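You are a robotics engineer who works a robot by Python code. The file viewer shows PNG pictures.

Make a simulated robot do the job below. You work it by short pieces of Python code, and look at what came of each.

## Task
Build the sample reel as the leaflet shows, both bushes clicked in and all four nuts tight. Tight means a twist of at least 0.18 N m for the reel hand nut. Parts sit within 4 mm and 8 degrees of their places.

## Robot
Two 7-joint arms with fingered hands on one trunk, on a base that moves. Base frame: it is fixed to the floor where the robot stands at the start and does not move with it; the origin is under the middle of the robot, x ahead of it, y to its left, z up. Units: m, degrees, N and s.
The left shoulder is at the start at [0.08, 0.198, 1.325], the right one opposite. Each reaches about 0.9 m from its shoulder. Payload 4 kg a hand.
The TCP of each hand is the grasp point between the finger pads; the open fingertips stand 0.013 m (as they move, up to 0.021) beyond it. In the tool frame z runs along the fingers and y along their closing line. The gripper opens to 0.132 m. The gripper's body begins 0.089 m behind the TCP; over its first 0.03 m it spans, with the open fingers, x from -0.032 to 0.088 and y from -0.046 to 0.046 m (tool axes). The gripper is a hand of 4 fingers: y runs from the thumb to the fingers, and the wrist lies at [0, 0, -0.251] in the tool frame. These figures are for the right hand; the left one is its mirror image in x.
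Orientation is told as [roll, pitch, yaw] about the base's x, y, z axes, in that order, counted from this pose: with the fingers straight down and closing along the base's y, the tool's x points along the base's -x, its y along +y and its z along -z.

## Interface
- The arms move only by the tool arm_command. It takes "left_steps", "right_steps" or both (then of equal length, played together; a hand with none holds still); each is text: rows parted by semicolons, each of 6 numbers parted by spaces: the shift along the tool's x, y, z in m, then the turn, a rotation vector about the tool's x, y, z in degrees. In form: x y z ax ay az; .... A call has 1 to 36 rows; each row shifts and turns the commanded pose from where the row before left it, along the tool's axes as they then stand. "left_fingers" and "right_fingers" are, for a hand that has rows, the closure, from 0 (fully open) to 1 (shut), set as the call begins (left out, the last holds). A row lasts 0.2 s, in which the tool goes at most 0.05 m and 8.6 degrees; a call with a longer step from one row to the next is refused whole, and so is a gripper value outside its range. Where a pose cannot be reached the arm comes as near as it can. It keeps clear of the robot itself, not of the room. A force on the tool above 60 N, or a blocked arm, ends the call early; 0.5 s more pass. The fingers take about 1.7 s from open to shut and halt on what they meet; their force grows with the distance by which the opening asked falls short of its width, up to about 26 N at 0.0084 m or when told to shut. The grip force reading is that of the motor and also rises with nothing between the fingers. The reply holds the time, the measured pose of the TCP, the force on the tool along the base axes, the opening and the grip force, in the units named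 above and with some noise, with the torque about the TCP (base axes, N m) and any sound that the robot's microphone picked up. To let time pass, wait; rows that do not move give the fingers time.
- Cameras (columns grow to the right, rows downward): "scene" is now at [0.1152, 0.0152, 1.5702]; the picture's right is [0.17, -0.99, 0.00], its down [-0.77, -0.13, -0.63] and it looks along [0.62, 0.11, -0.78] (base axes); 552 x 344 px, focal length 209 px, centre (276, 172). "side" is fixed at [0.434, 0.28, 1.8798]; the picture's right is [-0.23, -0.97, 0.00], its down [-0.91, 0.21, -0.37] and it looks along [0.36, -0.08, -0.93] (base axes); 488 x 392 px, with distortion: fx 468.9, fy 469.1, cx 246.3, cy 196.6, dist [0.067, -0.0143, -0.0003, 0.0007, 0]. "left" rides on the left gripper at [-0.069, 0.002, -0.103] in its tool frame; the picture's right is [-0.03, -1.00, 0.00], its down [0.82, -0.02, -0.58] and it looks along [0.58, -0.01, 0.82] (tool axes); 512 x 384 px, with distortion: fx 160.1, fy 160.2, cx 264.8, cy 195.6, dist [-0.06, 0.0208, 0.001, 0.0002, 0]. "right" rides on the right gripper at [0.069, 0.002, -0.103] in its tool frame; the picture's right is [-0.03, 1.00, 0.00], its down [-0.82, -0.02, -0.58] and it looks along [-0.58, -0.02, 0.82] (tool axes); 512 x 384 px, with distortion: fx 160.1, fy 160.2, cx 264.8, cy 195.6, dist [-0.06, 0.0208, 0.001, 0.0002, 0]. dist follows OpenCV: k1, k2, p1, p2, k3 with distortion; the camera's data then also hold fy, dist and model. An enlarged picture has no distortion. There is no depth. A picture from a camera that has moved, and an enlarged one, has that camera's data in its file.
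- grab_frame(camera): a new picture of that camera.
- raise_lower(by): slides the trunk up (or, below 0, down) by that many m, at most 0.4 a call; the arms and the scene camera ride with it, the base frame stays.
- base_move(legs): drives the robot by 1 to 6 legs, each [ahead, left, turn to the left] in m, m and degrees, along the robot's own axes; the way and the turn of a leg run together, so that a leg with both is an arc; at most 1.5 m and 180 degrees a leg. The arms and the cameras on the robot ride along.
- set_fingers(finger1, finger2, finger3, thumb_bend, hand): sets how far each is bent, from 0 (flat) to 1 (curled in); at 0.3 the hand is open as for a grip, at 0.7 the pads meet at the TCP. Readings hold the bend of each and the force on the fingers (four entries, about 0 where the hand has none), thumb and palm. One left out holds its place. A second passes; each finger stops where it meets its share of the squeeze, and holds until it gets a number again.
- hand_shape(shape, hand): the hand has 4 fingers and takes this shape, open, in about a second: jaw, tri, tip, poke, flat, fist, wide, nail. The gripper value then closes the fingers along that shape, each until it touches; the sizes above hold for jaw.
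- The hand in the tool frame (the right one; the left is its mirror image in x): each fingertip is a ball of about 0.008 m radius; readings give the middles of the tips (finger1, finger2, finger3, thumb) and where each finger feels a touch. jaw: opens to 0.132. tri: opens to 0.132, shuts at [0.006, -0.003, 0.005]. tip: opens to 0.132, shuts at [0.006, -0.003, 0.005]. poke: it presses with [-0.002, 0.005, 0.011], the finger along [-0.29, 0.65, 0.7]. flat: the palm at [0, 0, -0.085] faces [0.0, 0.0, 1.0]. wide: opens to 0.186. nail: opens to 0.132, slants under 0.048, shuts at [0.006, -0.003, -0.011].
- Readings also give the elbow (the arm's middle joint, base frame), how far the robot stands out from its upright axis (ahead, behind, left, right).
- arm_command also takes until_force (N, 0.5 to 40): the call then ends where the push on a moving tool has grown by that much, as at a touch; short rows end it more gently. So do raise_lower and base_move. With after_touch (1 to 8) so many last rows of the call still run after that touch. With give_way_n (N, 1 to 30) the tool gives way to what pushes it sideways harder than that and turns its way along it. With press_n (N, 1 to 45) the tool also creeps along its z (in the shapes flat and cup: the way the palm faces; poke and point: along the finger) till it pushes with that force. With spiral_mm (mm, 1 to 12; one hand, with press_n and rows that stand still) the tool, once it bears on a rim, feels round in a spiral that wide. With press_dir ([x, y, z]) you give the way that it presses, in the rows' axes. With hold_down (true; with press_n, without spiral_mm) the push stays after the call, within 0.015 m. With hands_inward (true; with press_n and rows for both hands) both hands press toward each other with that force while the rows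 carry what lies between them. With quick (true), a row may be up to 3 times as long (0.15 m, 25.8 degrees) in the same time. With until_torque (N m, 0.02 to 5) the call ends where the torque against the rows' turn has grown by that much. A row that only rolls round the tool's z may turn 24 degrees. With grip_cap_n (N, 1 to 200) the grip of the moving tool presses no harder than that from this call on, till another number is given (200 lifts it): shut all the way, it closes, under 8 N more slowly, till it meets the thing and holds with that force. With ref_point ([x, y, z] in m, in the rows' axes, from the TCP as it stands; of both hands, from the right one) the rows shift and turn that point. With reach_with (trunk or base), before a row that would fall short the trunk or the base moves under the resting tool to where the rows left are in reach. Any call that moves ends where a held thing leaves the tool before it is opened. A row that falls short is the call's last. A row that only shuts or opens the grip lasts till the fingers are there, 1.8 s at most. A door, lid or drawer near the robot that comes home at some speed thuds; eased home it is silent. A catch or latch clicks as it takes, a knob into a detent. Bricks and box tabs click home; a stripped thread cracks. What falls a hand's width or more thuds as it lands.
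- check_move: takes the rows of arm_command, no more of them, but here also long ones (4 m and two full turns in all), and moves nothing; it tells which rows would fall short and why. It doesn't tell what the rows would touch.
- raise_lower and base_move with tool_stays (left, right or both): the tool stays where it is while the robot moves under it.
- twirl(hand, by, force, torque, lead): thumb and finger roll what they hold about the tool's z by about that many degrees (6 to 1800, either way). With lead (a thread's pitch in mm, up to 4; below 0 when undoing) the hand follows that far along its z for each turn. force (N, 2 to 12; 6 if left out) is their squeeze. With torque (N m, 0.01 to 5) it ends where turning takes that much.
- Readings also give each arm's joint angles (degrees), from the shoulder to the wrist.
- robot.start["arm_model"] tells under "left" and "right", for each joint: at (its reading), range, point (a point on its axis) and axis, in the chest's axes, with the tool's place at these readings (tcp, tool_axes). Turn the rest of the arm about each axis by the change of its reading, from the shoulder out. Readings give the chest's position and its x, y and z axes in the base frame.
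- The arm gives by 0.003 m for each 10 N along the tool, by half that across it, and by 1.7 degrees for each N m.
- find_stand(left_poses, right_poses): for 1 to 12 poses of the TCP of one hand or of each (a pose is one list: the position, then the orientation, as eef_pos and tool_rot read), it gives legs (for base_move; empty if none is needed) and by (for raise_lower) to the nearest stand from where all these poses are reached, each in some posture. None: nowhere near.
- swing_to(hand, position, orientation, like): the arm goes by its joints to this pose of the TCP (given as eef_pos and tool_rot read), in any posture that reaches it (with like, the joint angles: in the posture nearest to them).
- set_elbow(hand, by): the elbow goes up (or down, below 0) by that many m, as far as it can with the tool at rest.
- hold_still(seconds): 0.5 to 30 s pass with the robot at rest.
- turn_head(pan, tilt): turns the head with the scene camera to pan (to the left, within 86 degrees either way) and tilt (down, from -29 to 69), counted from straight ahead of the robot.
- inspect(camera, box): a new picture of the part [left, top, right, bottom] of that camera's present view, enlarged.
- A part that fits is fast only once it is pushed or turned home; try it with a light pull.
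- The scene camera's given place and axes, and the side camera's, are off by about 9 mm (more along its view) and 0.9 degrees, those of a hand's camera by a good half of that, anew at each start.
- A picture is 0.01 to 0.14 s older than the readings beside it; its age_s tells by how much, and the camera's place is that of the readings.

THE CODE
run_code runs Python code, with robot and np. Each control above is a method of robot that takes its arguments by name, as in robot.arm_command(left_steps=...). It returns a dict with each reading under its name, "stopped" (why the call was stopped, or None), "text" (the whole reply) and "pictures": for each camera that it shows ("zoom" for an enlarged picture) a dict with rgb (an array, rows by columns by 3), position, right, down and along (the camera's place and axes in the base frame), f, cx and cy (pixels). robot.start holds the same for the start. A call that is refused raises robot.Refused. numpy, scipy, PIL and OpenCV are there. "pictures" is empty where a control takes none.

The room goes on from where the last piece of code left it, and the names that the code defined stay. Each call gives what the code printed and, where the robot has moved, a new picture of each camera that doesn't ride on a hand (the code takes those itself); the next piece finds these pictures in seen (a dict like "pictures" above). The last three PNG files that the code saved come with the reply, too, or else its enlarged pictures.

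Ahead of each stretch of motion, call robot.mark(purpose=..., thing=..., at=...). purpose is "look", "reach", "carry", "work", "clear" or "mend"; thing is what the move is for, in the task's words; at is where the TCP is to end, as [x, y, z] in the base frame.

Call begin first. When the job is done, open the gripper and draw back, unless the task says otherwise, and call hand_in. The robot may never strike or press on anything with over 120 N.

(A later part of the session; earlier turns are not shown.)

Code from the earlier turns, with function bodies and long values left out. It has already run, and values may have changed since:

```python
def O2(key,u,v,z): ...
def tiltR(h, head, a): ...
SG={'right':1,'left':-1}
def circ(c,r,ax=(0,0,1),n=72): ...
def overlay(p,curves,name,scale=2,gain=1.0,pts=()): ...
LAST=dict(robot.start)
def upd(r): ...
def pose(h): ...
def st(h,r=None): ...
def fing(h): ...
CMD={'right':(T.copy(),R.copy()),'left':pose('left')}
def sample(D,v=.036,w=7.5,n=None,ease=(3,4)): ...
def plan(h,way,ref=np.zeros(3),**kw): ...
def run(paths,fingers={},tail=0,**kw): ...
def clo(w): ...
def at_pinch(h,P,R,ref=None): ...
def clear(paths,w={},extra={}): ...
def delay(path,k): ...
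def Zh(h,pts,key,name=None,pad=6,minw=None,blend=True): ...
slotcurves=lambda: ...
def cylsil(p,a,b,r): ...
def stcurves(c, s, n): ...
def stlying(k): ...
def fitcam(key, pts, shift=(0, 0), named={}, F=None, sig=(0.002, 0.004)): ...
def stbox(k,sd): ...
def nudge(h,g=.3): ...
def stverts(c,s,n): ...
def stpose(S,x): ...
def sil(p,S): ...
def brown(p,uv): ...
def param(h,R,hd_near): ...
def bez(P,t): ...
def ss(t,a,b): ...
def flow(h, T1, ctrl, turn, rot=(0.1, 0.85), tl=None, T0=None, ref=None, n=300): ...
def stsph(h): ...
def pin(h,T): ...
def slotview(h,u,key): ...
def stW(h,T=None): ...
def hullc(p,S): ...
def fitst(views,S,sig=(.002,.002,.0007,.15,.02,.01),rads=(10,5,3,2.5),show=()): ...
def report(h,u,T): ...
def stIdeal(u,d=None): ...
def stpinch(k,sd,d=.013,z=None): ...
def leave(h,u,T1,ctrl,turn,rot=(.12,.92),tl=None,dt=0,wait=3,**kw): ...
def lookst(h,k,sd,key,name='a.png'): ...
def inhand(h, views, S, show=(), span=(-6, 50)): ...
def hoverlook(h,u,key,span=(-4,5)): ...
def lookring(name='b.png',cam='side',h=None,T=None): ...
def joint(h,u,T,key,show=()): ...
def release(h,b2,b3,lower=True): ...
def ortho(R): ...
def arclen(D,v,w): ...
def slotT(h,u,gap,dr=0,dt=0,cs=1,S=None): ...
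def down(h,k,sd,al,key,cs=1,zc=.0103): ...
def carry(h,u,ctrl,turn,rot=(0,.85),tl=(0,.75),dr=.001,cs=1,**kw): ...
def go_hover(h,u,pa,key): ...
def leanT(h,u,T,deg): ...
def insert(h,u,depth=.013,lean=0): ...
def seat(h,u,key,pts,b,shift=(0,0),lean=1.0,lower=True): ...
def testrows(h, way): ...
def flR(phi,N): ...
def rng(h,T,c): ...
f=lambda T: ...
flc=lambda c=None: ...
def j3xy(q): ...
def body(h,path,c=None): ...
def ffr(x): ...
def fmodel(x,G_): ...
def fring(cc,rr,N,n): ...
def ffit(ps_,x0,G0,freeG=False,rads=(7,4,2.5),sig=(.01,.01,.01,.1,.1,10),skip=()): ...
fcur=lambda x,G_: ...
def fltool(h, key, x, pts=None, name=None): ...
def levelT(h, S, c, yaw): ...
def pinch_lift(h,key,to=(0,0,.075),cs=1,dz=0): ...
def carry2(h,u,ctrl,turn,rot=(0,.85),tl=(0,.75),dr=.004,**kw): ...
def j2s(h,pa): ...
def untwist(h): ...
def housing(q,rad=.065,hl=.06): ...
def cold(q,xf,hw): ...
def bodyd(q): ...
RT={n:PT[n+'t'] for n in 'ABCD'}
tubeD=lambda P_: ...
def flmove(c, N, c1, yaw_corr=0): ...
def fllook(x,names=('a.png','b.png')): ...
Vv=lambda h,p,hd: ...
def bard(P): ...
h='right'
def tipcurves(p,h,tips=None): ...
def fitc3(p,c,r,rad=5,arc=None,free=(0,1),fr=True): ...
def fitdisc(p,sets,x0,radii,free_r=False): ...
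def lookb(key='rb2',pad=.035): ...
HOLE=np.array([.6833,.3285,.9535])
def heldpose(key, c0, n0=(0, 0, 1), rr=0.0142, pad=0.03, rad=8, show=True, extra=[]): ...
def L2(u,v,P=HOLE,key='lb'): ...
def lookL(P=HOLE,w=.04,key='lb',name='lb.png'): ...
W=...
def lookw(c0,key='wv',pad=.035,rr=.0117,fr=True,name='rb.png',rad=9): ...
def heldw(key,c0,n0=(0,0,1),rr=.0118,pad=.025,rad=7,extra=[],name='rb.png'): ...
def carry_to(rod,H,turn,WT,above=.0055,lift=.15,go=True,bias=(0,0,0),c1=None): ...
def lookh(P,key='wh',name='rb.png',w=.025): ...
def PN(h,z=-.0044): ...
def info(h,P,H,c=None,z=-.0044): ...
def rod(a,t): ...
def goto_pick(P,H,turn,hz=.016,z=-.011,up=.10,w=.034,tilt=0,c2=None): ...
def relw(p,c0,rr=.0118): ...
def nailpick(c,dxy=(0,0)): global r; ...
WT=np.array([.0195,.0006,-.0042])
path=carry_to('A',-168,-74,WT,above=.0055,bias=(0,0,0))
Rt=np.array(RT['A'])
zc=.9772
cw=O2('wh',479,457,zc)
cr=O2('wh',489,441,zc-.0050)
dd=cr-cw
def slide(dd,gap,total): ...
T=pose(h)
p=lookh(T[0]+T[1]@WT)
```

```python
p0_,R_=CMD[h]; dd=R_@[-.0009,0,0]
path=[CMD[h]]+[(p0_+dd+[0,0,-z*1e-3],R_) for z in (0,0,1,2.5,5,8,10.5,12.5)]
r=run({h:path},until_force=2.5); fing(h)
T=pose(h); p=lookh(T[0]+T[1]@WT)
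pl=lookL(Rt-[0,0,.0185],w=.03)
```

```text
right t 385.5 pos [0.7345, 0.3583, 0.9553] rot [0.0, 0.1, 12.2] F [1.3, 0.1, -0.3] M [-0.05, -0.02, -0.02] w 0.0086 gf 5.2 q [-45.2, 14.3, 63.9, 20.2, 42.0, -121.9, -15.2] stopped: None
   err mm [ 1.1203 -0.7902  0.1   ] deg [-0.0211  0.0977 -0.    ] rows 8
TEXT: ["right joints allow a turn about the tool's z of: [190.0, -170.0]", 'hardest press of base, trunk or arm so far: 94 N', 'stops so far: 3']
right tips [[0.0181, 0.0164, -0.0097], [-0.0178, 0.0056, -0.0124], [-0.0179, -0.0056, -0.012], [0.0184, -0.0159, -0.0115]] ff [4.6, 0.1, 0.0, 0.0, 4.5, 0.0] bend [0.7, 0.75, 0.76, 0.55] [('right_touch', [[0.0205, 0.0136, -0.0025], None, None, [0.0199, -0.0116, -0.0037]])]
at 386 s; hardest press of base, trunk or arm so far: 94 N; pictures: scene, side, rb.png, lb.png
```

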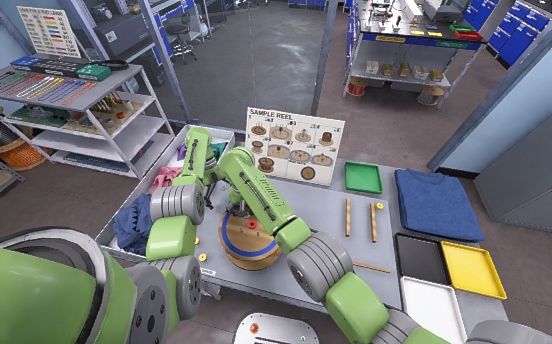

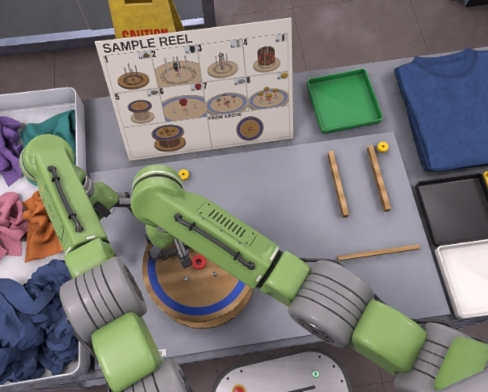

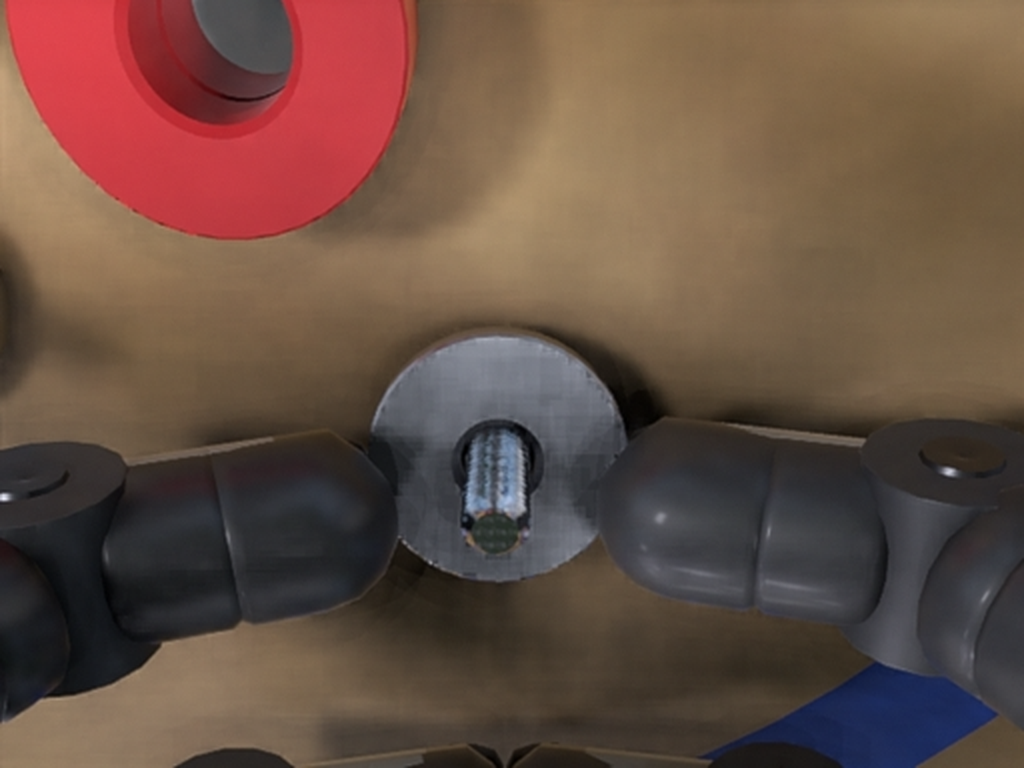

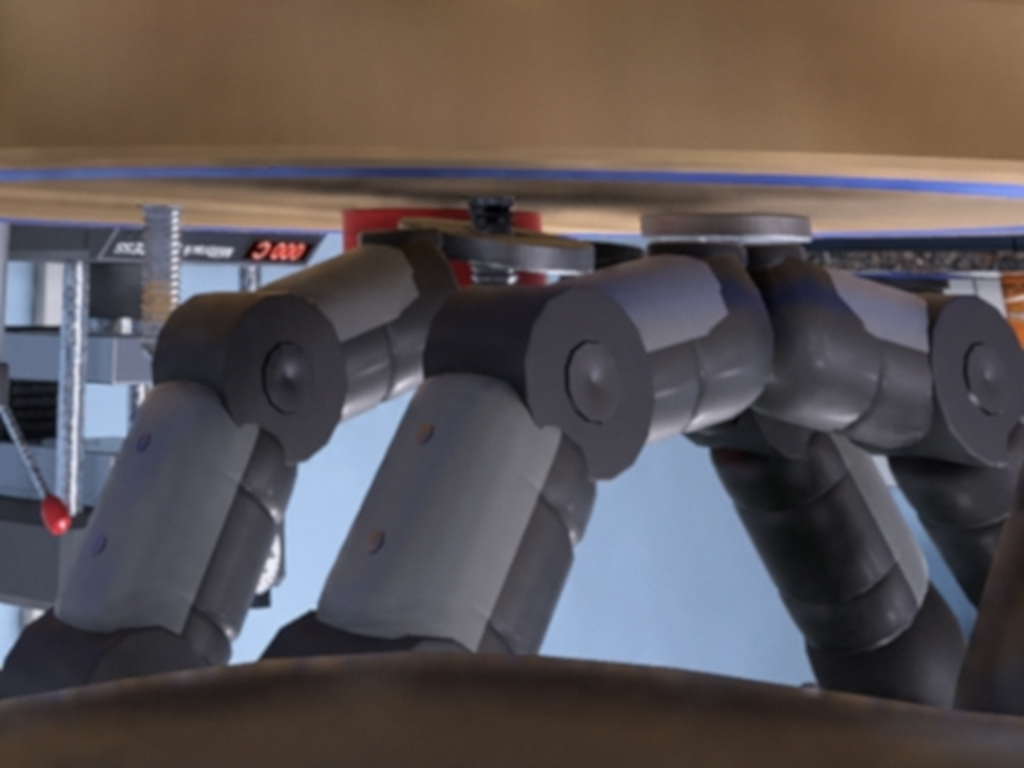

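```python
robot.mark(purpose='clear',thing='washer',at=list(CMD[h][0]+[0,0,.04]))
r=run({h:[CMD[h]]*2},{h:clo(.034)}); fing(h)
T=pose(h); p=lookh(T[0]+T[1]@WT)
print(O2('s0',676,512,.845),O2('s0',677,521,.845),O2('s0',780,500,.845),O2('s0',677,556,.8345))
W['w4']=np.array([0.613,0.0338,.8345])
print(info(h,W['w4'],-72))
path=goto_pick(W['w4'],-72,96,hz=.022,c2=W['w4']+[0,-.02,.19])
```

```text
right t 386.9 pos [0.7346, 0.3583, 0.9556] rot [0.0, 0.0, 12.2] F [0.2, -1.2, -0.3] M [0.0, 0.02, 0.01] w 0.0339 gf 0.0 q [-45.2, 14.2, 64.0, 20.2, 42.0, -121.9, -15.1] stopped: None
   err mm [ 1.2203 -0.7902  0.4   ] deg [0. 0. 0.] rows 1
TEXT: ["right joints allow a turn about the tool's z of: [190.0, -170.0]", 'hardest press of base, trunk or arm so far: 94 N', 'stops so far: 3']
right tips [[0.0175, 0.0256, -0.0112], [-0.0178, 0.0248, -0.0107], [-0.0175, -0.0246, -0.0113], [0.0179, -0.0254, -0.0113]] ff [0.0, 0.0, 0.0, 0.1, 0.1, 0.0] bend [0.64, 0.65, 0.65, 0.49] [('right_touch', [[0.0205, 0.0136, -0.0025], None, None, [0.0199, -0.0116, -0.0037]])]
[0.6596 0.0234 0.845 ] [0.6493 0.0253 0.845 ] [ 0.6479 -0.0949  0.845 ] [0.6131 0.0344 0.8345]
H-72 j1=-14 j2[-63,-8] j5[32,51] j6[-136,-103] j7[-152,-133] body[34,69]
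21 every row is in reach
right upper arm margin mm: likely [110. 104.  83.  69.  68.  65.  58.  50.  36.  35.  34.] worst [107. 104.  80.  69.  66.  63.  58.  47.  36.  33.  34.]
right wrist range [  38. -160. -147.] [  71. -114.  -10.] end [ -14.  -60.   79.   74.   38. -114. -146.]
clear mm {('r', 'board'): (15, 20, 0), ('r', 'rods'): (13, 1, 0), ('r', 'top'): (3, 0, 0), ('r', 'staves'): (7, 0, 21), 'hands': (23, 0, 0)} rows 20
[[0.716 0.355 0.966]
 [0.716 0.355 0.973]
 [0.714 0.351 0.991]
 [0.708 0.331 1.015]
 [0.701 0.307 1.026]
 [0.693 0.284 1.03 ]
 [0.616 0.039 0.918]
 [0.614 0.033 0.891]
 [0.613 0.033 0.872]
 [0.613 0.033 0.86 ]
 [0.613 0.034 0.856]]
at 387 s; hardest press of base, trunk or arm so far: 94 N; pictures: scene, side, rb.png
```

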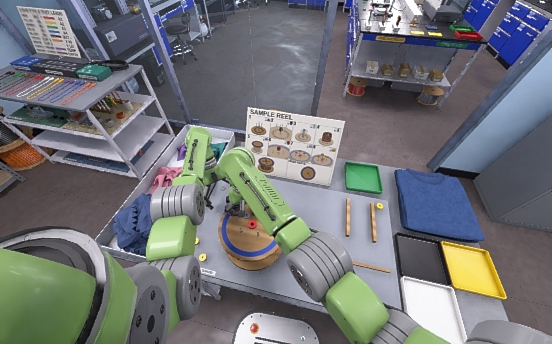

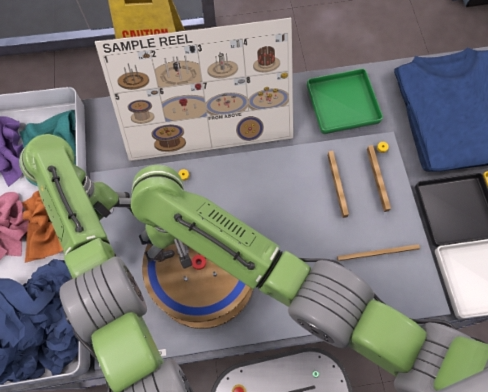

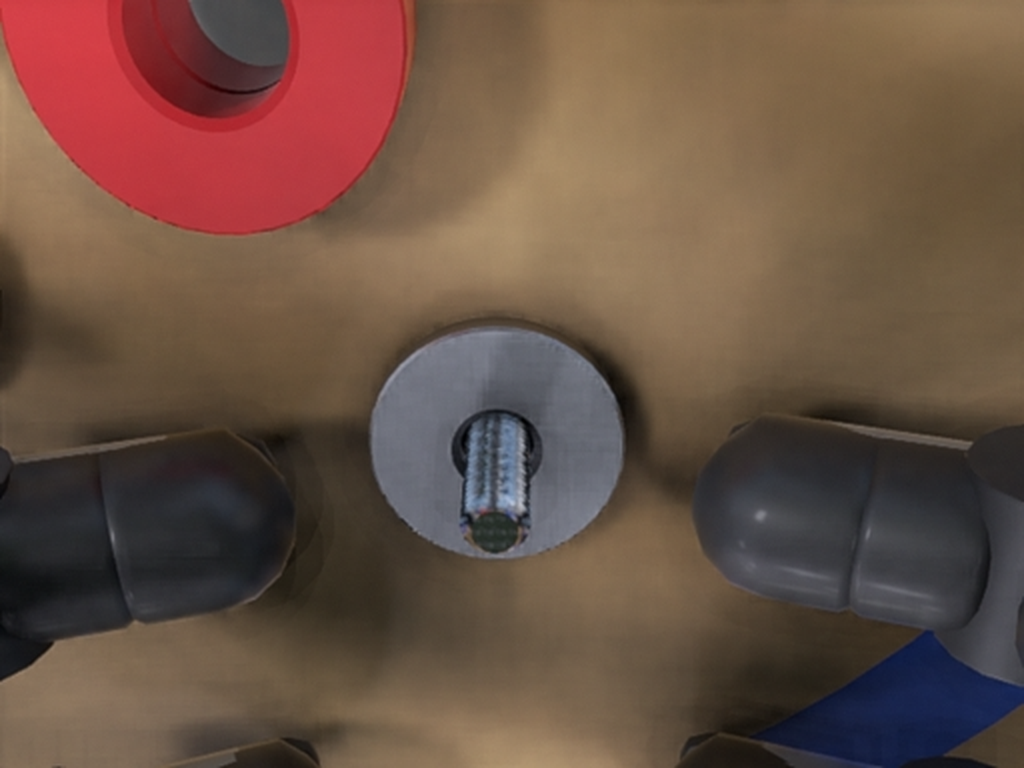

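```python
ref=np.array([.018,0,-.011]); Pw=np.array([.6131,.0344,.8565]); T1=at_pinch(h,Pw,tiltR(h,-72,0),ref); cur=CMD[h][0]+CMD[h][1]@ref
D=flow(h,T1,[cur+[0,0,.09],cur+[0,-.2,.04],Pw+[.02,0,.11]],96,rot=(.14,.88),ref=ref)
path=sample(D,v=.04,w=8,ease=(3,5)); t=testrows(h,path)
print(len(path),t); body(h,path[::2]); clear({h:[(T_[0]+T_[1]@[0,0,-.016],T_[1]) for T_ in path[3:]]},{h:.034})
```

```text
20 every row is in reach
right upper arm margin mm: likely [110. 107.  80.  65.  64.  60.  50.  42.  38.  36.] worst [107. 104.  76.  65.  61.  56.  50.  42.  35.  34.]
right wrist range [  38. -144. -146.] [  57. -114.  -14.] end [ -14.  -62.   79.   76.   38. -114. -146.]
clear mm {('r', 'board'): (15, 16, 0), ('r', 'rods'): (25, 0, 7), ('r', 'top'): (30, 7, 14), ('r', 'staves'): (46, 5, 14)} rows 16
at 387 s; hardest press of base, trunk or arm so far: 94 N; pictures: scene, side
```

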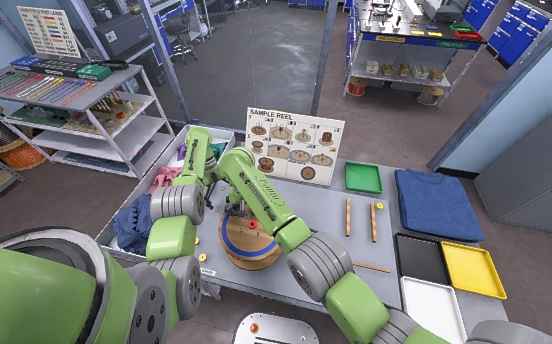

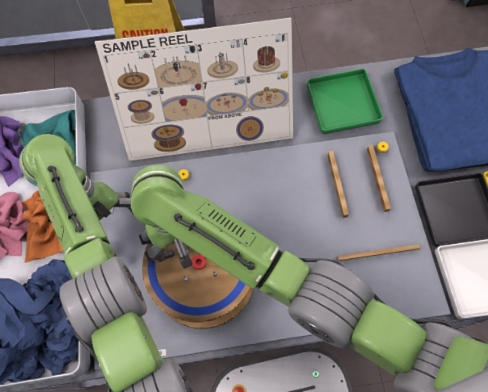

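```python
robot.mark(purpose='reach',thing='washer',at=list(path[-1][0]-[0,0,.016]))
r=run({h:path}); fing(h)
p,c,d=lookw(W['w4'],pad=.045); d2=relw(p,c)
```

```text
right t 391.3 pos [0.6077, 0.0497, 0.8457] rot [0.1, 0.0, 107.7] F [0.4, 0.9, 0.1] M [0.01, 0.03, 0.0] w 0.0344 gf 0.1 q [-14.2, -47.4, 57.8, 87.1, 41.3, -120.6, -142.5] stopped: None
   err mm [ 0.1623 -1.819   0.2   ] deg [-0.0307  0.0952 -0.3   ] rows 19
TEXT: ["right joints allow a turn about the tool's z of: [320.0, -30.0]", 'hardest press of base, trunk or arm so far: 94 N', 'stops so far: 3']
right tips [[0.0175, 0.0256, -0.0112], [-0.0178, 0.0248, -0.0107], [-0.0175, -0.0246, -0.0113], [0.0179, -0.0254, -0.0113]] ff [0.1, 0.0, 0.0, 0.1, 0.0, 0.1] bend [0.64, 0.64, 0.64, 0.49] [('right_touch', [[0.0205, 0.0136, -0.0025], None, None, [0.0199, -0.0116, -0.0037]])]
c [0.6118 0.0344 0.8345] r 0.0117 72 mid [ 0.0177  0.0001 -0.0112] world offset [-0.002   0.001  -0.0225] tool [-0.0015  0.0016  0.0225]
size-based offset [-0.0021  0.0014 -0.0231] 72
at 391 s; hardest press of base, trunk or arm so far: 94 N; pictures: scene, side, rb.png
```

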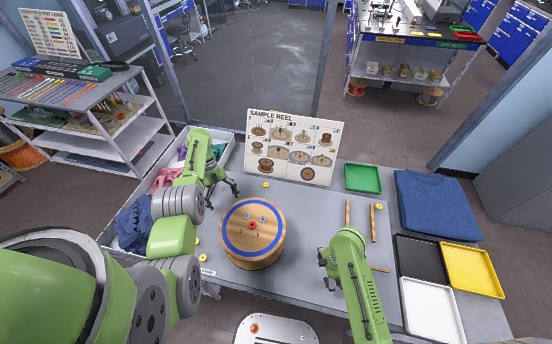

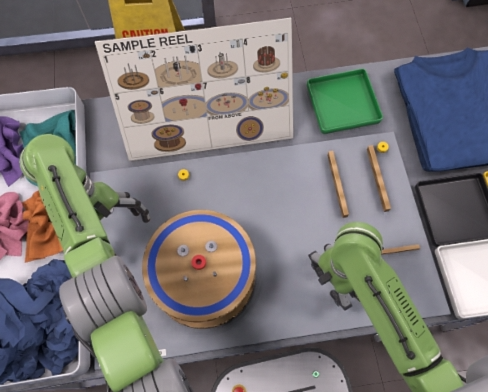

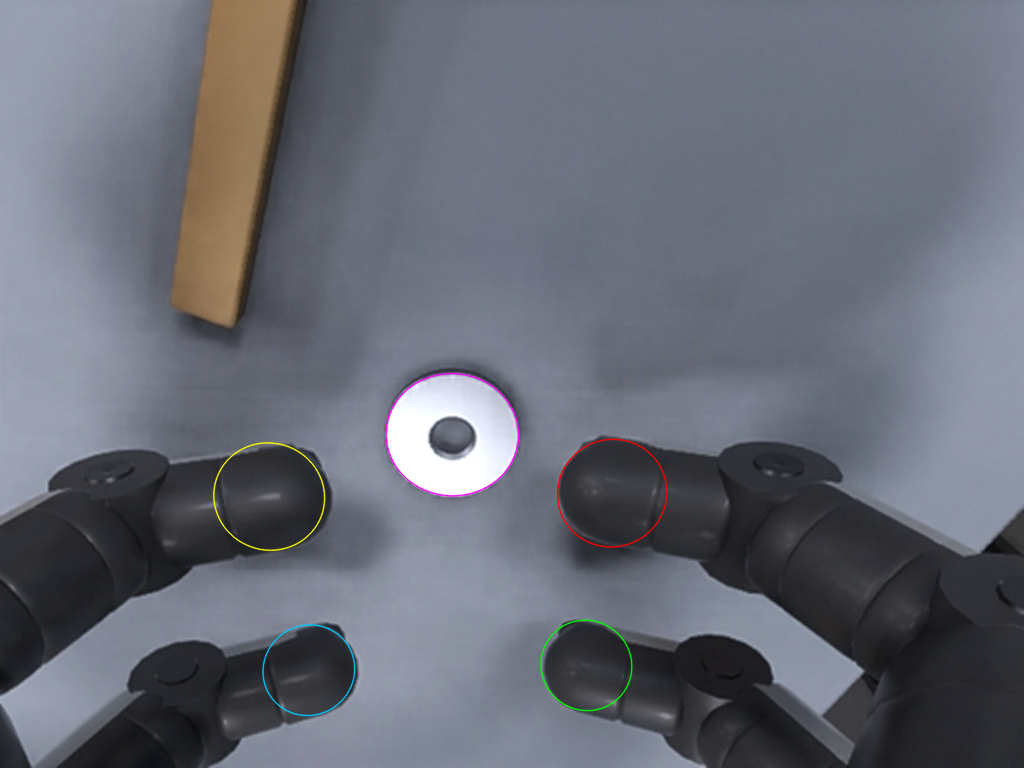

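```python
dm=(d+d2)/2
r=run({h:plan(h,[(CMD[h][0]+[dm[0],dm[1],dm[2]+.0085],CMD[h][1])],v=.008,ease=(1,2))})
p,c,d=lookw(c); d2=relw(p,c); dm=(d+d2)/2
assert np.hypot(*dm[:2])<.0025
WT=nailpick(c,dm[:2]*.8)
```

```text
right t 392.6 pos [0.6062, 0.0513, 0.8306] rot [0.1, 0.0, 107.7] F [-0.7, 0.1, -1.0] M [-0.02, 0.0, 0.0] w 0.0344 gf 0.1 q [-14.6, -46.5, 55.6, 86.4, 39.5, -117.5, -143.9] stopped: None
   err mm [ 0.6817 -1.4242 -0.6186] deg [-0.0307  0.0952 -0.3   ] rows 4
TEXT: ["right joints allow a turn about the tool's z of: [320.0, -30.0]", 'hardest press of base, trunk or arm so far: 94 N', 'stops so far: 3']
c [0.6119 0.035  0.8345] r 0.01174 67 mid [ 0.0177  0.0001 -0.0112] world offset [ 0.0002 -0.0001 -0.0081] tool [ 0.0002 -0.0002  0.0081]
size-based offset [ 0.0002  0.0002 -0.0082] 67
right t 393.6 pos [0.6061, 0.0514, 0.8291] rot [0.1, 0.0, 107.7] F [-1.5, -1.4, 3.2] M [0.01, 0.03, -0.04] w 0.0346 gf 0.1 q [-14.7, -46.2, 55.2, 86.2, 39.2, -117.0, -144.1] stopped: None
   err mm [ 0.4332 -1.3534 -1.1186] deg [-0.0307  0.0952 -0.3   ] rows 4
TEXT: ["right joints allow a turn about the tool's z of: [320.0, -30.0]", 'hardest press of base, trunk or arm so far: 94 N', 'stops so far: 3']
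right tips [[0.0184, 0.0251, -0.0111], [-0.0178, 0.0248, -0.0107], [-0.0175, -0.0246, -0.0113], [0.0179, -0.0254, -0.0113]] ff [1.2, 0.6, 1.3, 0.0, 0.0, 0.1] bend [0.64, 0.64, 0.65, 0.49] [('right_touch', [[0.019, 0.0216, -0.0029], [-0.0175, 0.0202, -0.0033], [-0.0176, -0.0204, -0.0036], None])]
right t 396.2 pos [0.6067, 0.0516, 0.8303] rot [0.0, 0.1, 107.7] F [-0.8, 0.9, 4.3] M [-0.07, -0.03, 0.01] w 0.0089 gf 4.9 q [-14.7, -46.1, 55.2, 86.2, 39.1, -116.9, -144.1] stopped: None
   err mm [0.6 0.2 1.2] deg [-0.0649 -0.1257  0.0001] rows 10
TEXT: ["right joints allow a turn about the tool's z of: [320.0, -30.0]", 'hardest press of base, trunk or arm so far: 94 N', 'stops so far: 3']
right tips [[0.0188, 0.0171, -0.0103], [-0.0184, 0.0058, -0.0107], [-0.0177, -0.0061, -0.0117], [0.0179, -0.0162, -0.0103]] ff [6.6, 0.1, 0.0, 0.0, 6.8, 0.0] bend [0.7, 0.76, 0.75, 0.54] [('right_touch', [[0.0197, 0.0119, -0.0034], None, None, [0.0184, -0.0122, -0.0054]])]
c [0.6121 0.0343 0.8345] r 0.01192 46 mid [ 0.0183  0.0005 -0.0103] world offset [-0.0004 -0.0003 -0.0061] tool [0.0002 0.0005 0.0061]
WT [ 0.0182  0.0005 -0.0042]
right t 398.1 pos [0.6064, 0.0535, 0.8554] rot [0.1, 0.0, 107.7] F [1.0, -0.3, -0.1] M [0.03, -0.02, 0.01] w 0.0078 gf 4.9 q [-14.9, -48.7, 59.7, 87.8, 42.4, -122.6, -140.7] stopped: None
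   err mm [-0.3  1.9 -2.9] deg [ 0.0649  0.1257 -0.0001] rows 4
TEXT: ["right joints allow a turn about the tool's z of: [320.0, -30.0]", 'hardest press of base, trunk or arm so far: 94 N', 'stops so far: 3']
right tips [[0.0188, 0.0171, -0.0103], [-0.0184, 0.0058, -0.0107], [-0.0177, -0.0061, -0.0117], [0.0187, -0.0174, -0.0101]] ff [4.7, 0.1, 0.0, 0.0, 4.8, 0.1] bend [0.71, 0.76, 0.75, 0.54] [('right_touch', [[0.0218, 0.0111, -0.004], None, None, [0.0169, -0.0124, -0.0031]])]
top [0.6125 0.036  0.8603] tilt deg [2.6821 0.9976] inl 69 / 80 tool [ 0.0179  0.     -0.0031] [-0.0025 -0.0489 -0.9988]
at 398 s; hardest press of base, trunk or arm so far: 94 N; pictures: scene, side, rb0.png, rb.png
```

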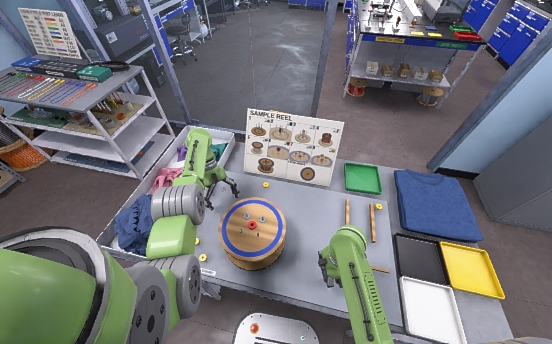

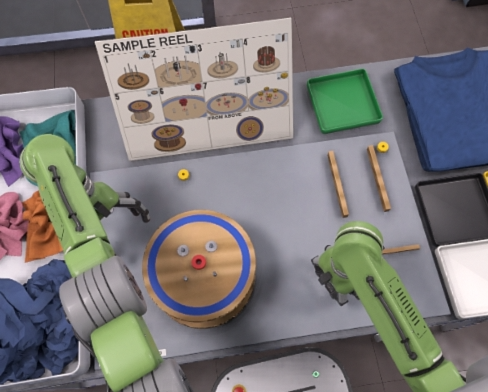

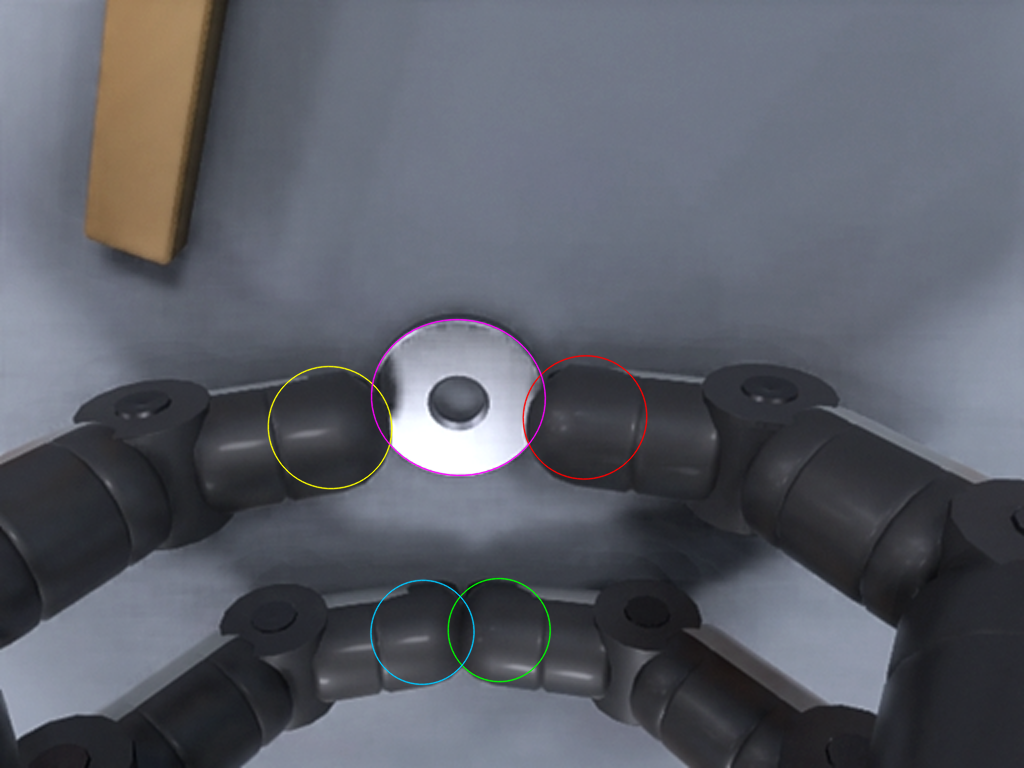

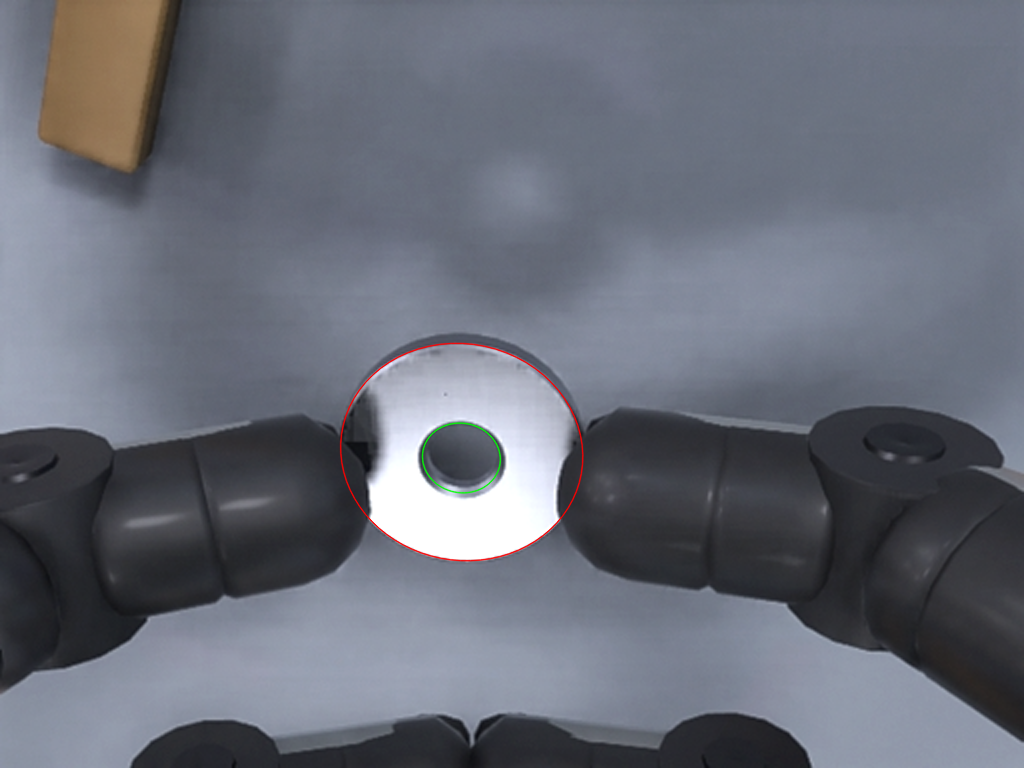

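```python
nudge('right',.8); WTR=np.array([.018,0,-.0038])
PAIR={'left':-1,'right':1}
def PN(h,z=-.0044): return np.array([.018*SG[h]*PAIR[h],0,z])
def tidx(h): return (0,3) if PAIR[h]>0 else (1,2)
def pforce(h): f=LAST[h+'_finger forces']; return (f[0],f[4]) if PAIR[h]>0 else (f[1],f[2])
def lookw(c0,key='wv',pad=.035,rr=.0117,fr=True,name='rb.png',rad=9):
    p=Zh(h,np.array([c0+[a*pad,b*pad,dz] for a in(1,-1) for b in (1,-1) for dz in (0,.02)]),key)
    c,r_,k=fitc3(p,c0,rr,rad=rad,fr=fr); tp=np.array(LAST[h+'_fingertips']); mid=tp[list(tidx(h))].mean(0)
    T=p['T']; d=c-(T[0]+T[1]@PN(h,mid[2]))
    print('c',c,'r',round(r_,5),k,'mid',mid,'world offset',d,'tool',T[1].T@d)
    overlay(p,tipcurves(p,h)+[circ(c,r_)],name,gain=1.1); return p,c,d
def relw(p,c0,rr=.0118,z=-.0108):
    c,r_,k=fitc3(p,c0,rr,rad=5,free=(0,1,2),fr=False); T=p['T']
    d=c-(T[0]+T[1]@PN(h,z)); print('size-based offset',d,k); return d
def nailpick(c,dxy=(0,0)):
    global r
    p0_,R_=CMD[h]
    r=run({h:[CMD[h],(p0_+[dxy[0],dxy[1],-.001],R_)]},tail=3,press_n=3); fing(h)
    assert max(LAST[h+'_finger forces'])>.4
    r=run({h:[CMD[h]]*2},{h:1.0},tail=9,press_n=3,grip_cap_n=5); fing(h)
    p,c,d=lookw(c,name='rb0.png'); T=p['T']; WT=T[1].T@(c-T[0]); print('WT',WT)
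    if min(pforce(h))>3:
        robot.mark(purpose='carry',thing='washer',at=list(CMD[h][0]+[0,0,.028]))
        p0_,R_=CMD[h]
        r=run({h:[CMD[h]]+[(p0_+[0,0,z],R_) for z in (.004,.012,.020,.028)]}); fing(h); nudge(h,.8)
        T=pose(h); p,c,n=heldw('wh',T[0]+T[1]@[WT[0],WT[1],-.0044]); WT=p['T'][1].T@(c-p['T'][0])
    return WT
h='left'; print(CMD[h][0],pose(h)[0])
ref=PN(h,-.011); Pw=W['w1']+[0,0,.024]; T1=at_pinch(h,Pw,tiltR(h,-94,0),ref); cur=CMD[h][0]+CMD[h][1]@ref
D=flow(h,T1,[cur+[.03,-.02,.02],Pw+[-.01,-.05,.10],Pw+[0,0,.06]],-134,rot=(0,.8),ref=ref)
path=sample(D,v=.04,w=8,ease=(2,4)); t=testrows(h,path)
print(len(path),t); body(h,path[::2]); clear({h:path[:6]},{h:.13}); clear({h:path[5:]},{h:.034})
print(info(h,np.array(RT['C']),-139))
```

```text
[0.7987 0.4805 0.902 ] [0.8008 0.4796 0.901 ]
23 every row is in reach
left upper arm margin mm: likely [153. 163. 174. 177. 176. 169. 165. 152. 150. 152. 166. 166.] worst [149. 159. 171. 177. 172. 165. 157. 148. 142. 140. 154. 158.]
left wrist range [  47. -134.  137.] [  59. -130.  161.] end [  10.   32.   46.    6.   47. -130.  137.]
clear mm {('l', 'board'): (49, 0, 14), ('l', 'bin'): (20, 0, 15), ('l', 'top'): (39, 5, 7)} rows 5
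left wrist range [  28. -133.   11.] [ 49. -93. 139.] end [ 13.  26.  46.   6.  28. -93.  11.]
clear mm {('l', 'board'): (1, 17, 0), ('l', 'bin'): (38, 17, 10)} rows 17
H-139 j1=-19 j2[-56,-39] j5[53,77] j6[-166,-138] j7[23,47] body[42,46]
at 398 s; hardest press of base, trunk or arm so far: 94 N; pictures: scene, side
```

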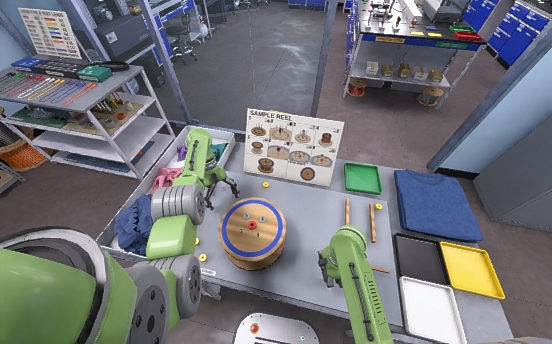

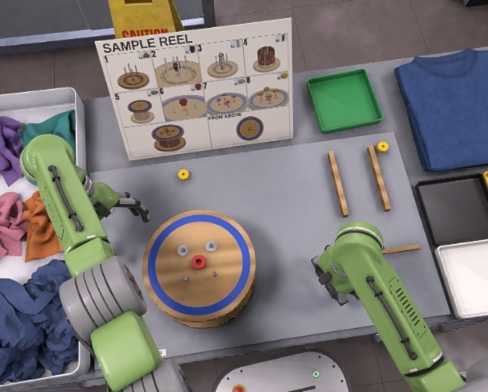

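```python
robot.mark(purpose='reach',thing='washer',at=list(path[-1][0]-[0,0,.018]))
r=upd(robot.hand_shape(shape='nail',hand='left')); st(h)
r=run({h:path},{h:clo(.034)},grip_cap_n=5); fing(h)
p,c,d=lookw(W['w1'],pad=.04); d2=relw(p,c)
```

```text
left t 399.0 pos [0.8008, 0.4796, 0.901] rot [-0.3, 25.1, 40.0] F [0.2, -0.1, 0.7] M [0.01, 0.01, 0.04] w 0.1288 gf 0.0 q [17.9, 23.9, 50.4, 9.0, 60.1, -135.0, 163.4] stopped: None
left t 403.7 pos [0.8899, 0.5038, 0.8463] rot [-0.1, -0.2, -93.9] F [0.3, -0.5, 0.3] M [0.01, 0.0, 0.0] w 0.0336 gf 0.0 q [13.0, 28.6, 19.7, 42.7, 36.0, -110.8, 19.3] stopped: None
   err mm [ 1.6556  0.5562 -1.2   ] deg [-0.1926  0.1135  0.0998] rows 22
TEXT: ["left joints allow a turn about the tool's z of: [190.0, -150.0]", 'hardest press of base, trunk or arm so far: 94 N', 'stops so far: 3']
left tips [[-0.018, 0.0246, -0.0114], [0.0182, 0.0254, -0.0105], [0.0176, -0.0252, -0.01], [-0.0184, -0.026, -0.0112]] ff [0.0, 0.0, 0.1, 0.0, 0.0, 0.0] bend [0.64, 0.65, 0.64, 0.49] [('left_touch', [None, [0.0182, 0.0202, 0.006], [0.0175, -0.0204, 0.0055], None])]
c [0.8896 0.5222 0.8345] r 0.01178 64 mid [ 0.0179  0.0001 -0.0103] world offset [-0.0014  0.001  -0.0226] tool [ 0.0009 -0.0015  0.0226]
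size-based offset [-0.0015  0.0011 -0.0234] 64
at 404 s; hardest press of base, trunk or arm so far: 94 N; pictures: scene, side, rb.png
```

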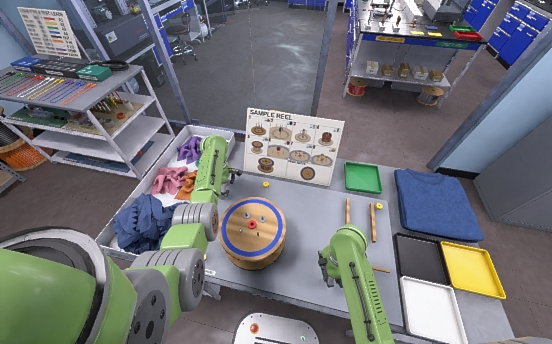

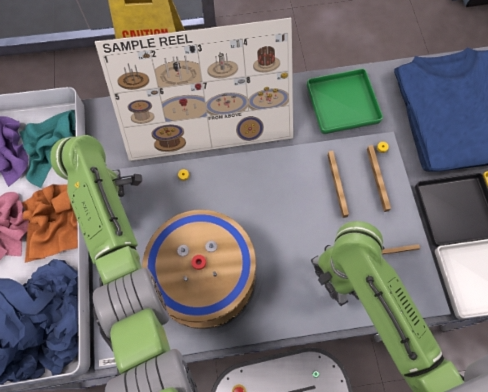

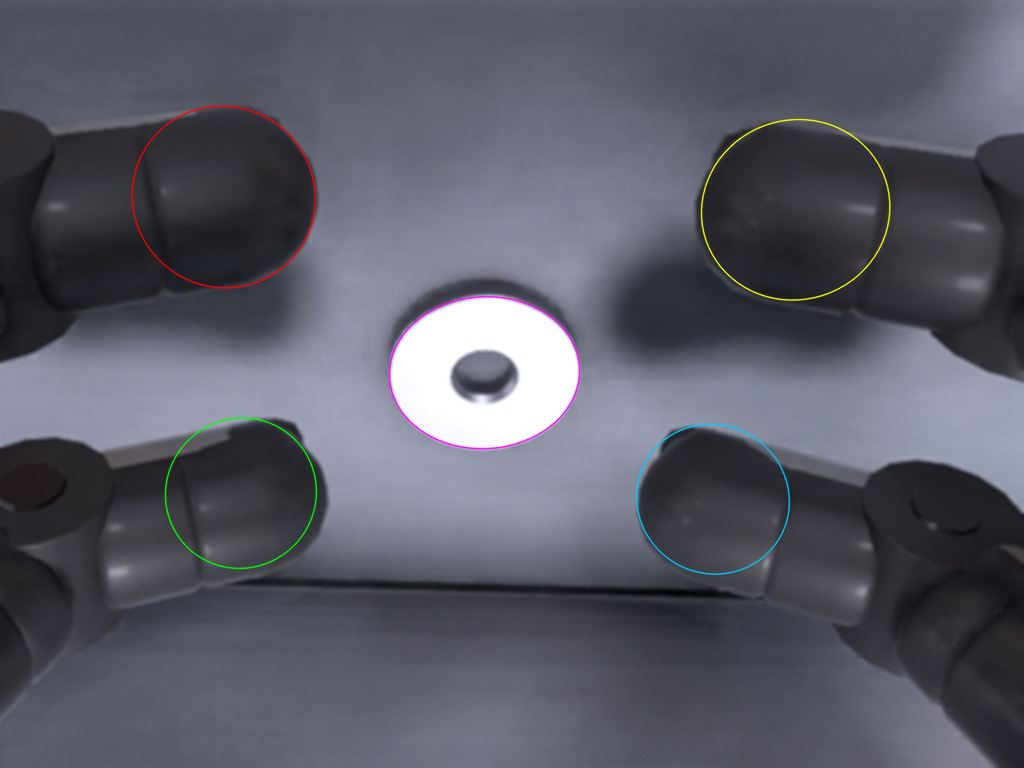

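```python
dm=(d+d2)/2
r=run({h:plan(h,[(CMD[h][0]+[dm[0],dm[1],dm[2]+.0085],CMD[h][1])],v=.008,ease=(1,2))})
p,c,d=lookw(c); d2=relw(p,c); dm=(d+d2)/2
assert np.hypot(*dm[:2])<.0025
WT=nailpick(c,dm[:2]*.8)
```

```text
left t 405.2 pos [0.8884, 0.5047, 0.8334] rot [-0.1, -0.1, -93.9] F [0.4, -0.5, -0.4] M [-0.02, 0.03, 0.0] w 0.0336 gf 0.0 q [13.1, 28.9, 18.0, 42.1, 34.5, -107.9, 17.7] stopped: None
   err mm [1.6082 0.4301 0.3972] deg [-0.0929  0.1067  0.0999] rows 4
TEXT: ["left joints allow a turn about the tool's z of: [190.0, -160.0]", 'hardest press of base, trunk or arm so far: 94 N', 'stops so far: 3']
c [0.8896 0.5233 0.8345] r 0.01182 65 mid [ 0.0179  0.0001 -0.0103] world offset [ 0.0008  0.0008 -0.009 ] tool [0.0009 0.0008 0.009 ]
size-based offset [ 0.0008  0.0007 -0.0094] 65
left t 406.3 pos [0.8878, 0.5041, 0.8298] rot [0.0, -0.1, -93.9] F [-0.4, -0.5, 4.2] M [0.0, 0.04, 0.0] w 0.0342 gf 0.0 q [13.1, 29.9, 16.9, 41.2, 33.8, -106.5, 17.0] stopped: None
   err mm [ 0.3531 -0.7744 -2.2028] deg [-0.0998  0.0069  0.1   ] rows 4
TEXT: ["left joints allow a turn about the tool's z of: [190.0, -160.0]", 'hardest press of base, trunk or arm so far: 94 N', 'stops so far: 3']
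left tips [[-0.018, 0.0246, -0.0114], [0.0182, 0.0254, -0.0105], [0.0185, -0.0248, -0.011], [-0.0184, -0.026, -0.0112]] ff [1.3, 0.6, 1.4, 0.0, 0.9, 0.1] bend [0.64, 0.65, 0.64, 0.49] [('left_touch', [[-0.0187, 0.0193, -0.0029], [0.0186, 0.0198, -0.0023], [0.0176, -0.0198, -0.0029], [-0.0179, -0.025, -0.0031]])]
left t 408.8 pos [0.8875, 0.5045, 0.83] rot [0.0, -0.2, -93.9] F [-0.9, 0.0, 2.1] M [-0.05, 0.03, -0.01] w 0.0065 gf 5.3 q [13.2, 30.1, 16.9, 41.0, 33.9, -106.4, 16.8] stopped: None
   err mm [-0.3  0.4  0.2] deg [-0.0998  0.0068  0.    ] rows 10
TEXT: ["left joints allow a turn about the tool's z of: [190.0, -160.0]", 'hardest press of base, trunk or arm so far: 94 N', 'stops so far: 3']
left tips [[-0.0179, 0.0057, -0.0112], [0.0182, 0.0168, -0.0113], [0.0181, -0.0178, -0.0109], [-0.0181, -0.0079, -0.0109]] ff [0.0, 0.1, 0.3, 0.0, 0.1, 0.0] bend [0.75, 0.7, 0.7, 0.62] [('left_touch', [None, None, [0.0193, -0.0132, -0.0066], None])]
c [0.8883 0.523  0.8345] r 0.01188 51 mid [ 0.0181 -0.0005 -0.0111] world offset [-0.0006  0.0001 -0.0066] tool [ 0.0001 -0.0006  0.0066]
WT [ 0.0181 -0.0006 -0.0045]
at 409 s; hardest press of base, trunk or arm so far: 94 N; pictures: scene, side, rb.png, rb0.png
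```

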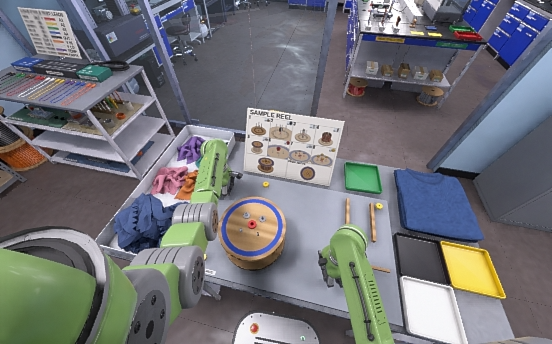

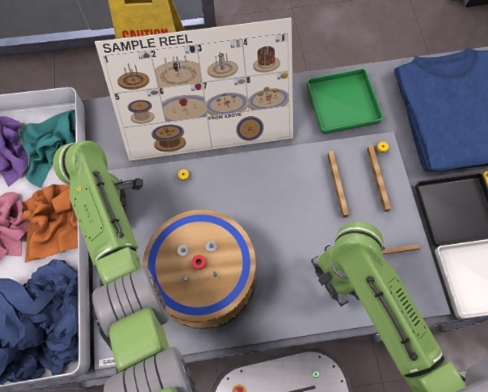

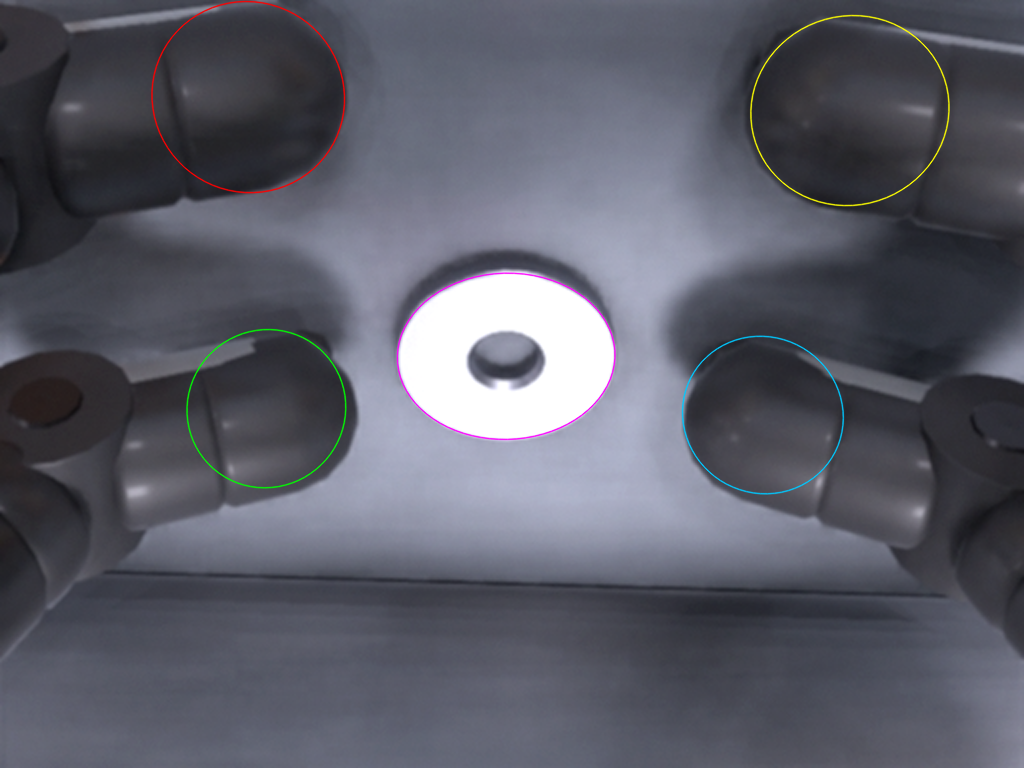

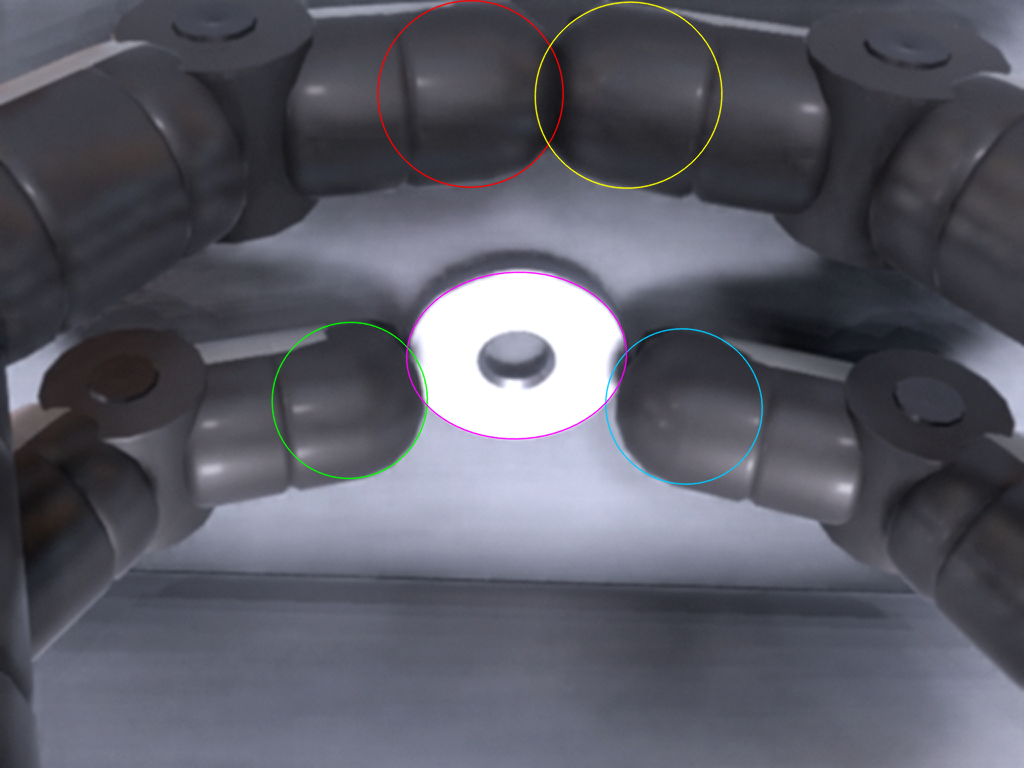

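```python
r=run({h:[CMD[h]]*2},{h:1.0},tail=5,press_n=3,grip_cap_n=12); fing(h)
p,c,d=lookw(c,name='rb0.png')
```

```text
left t 410.0 pos [0.8878, 0.5045, 0.83] rot [-0.1, -0.1, -93.9] F [-0.3, -0.3, 0.8] M [0.03, 0.0, 0.04] w 0.0062 gf 7.8 q [13.2, 29.8, 17.1, 41.2, 33.9, -106.6, 17.1] stopped: stopped in row 4 (left hand): the held thing left the tool; the commanded pose is now the measured one
   err mm [0.3 0.  0. ] deg [ 0.1066  0.093  -0.0003] rows 6
TEXT: ["left joints allow a turn about the tool's z of: [190.0, -160.0]", 'hardest press of base, trunk or arm so far: 94 N', 'stops so far: 3', 'stopped in row 4 (left hand): the held thing left the tool; the commanded pose is now the measured one']
left tips [[-0.0172, 0.0038, -0.0106], [0.0183, 0.0161, -0.0109], [0.0186, -0.0167, -0.0119], [-0.0181, -0.0079, -0.0109]] ff [0.1, 4.2, 4.5, 0.1, 0.1, 0.0] bend [0.76, 0.71, 0.7, 0.61] [('left_touch', [None, [0.0152, 0.0112, -0.0045], [0.019, -0.0122, -0.0047], None])]
c [0.8884 0.5224 0.8345] r 0.01182 42 mid [ 0.0185 -0.0003 -0.0114] world offset [-0.001  -0.0003 -0.0063] tool [-0.0004 -0.001   0.0063]
at 410 s; hardest press of base, trunk or arm so far: 94 N; pictures: scene, side, rb0.png
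```

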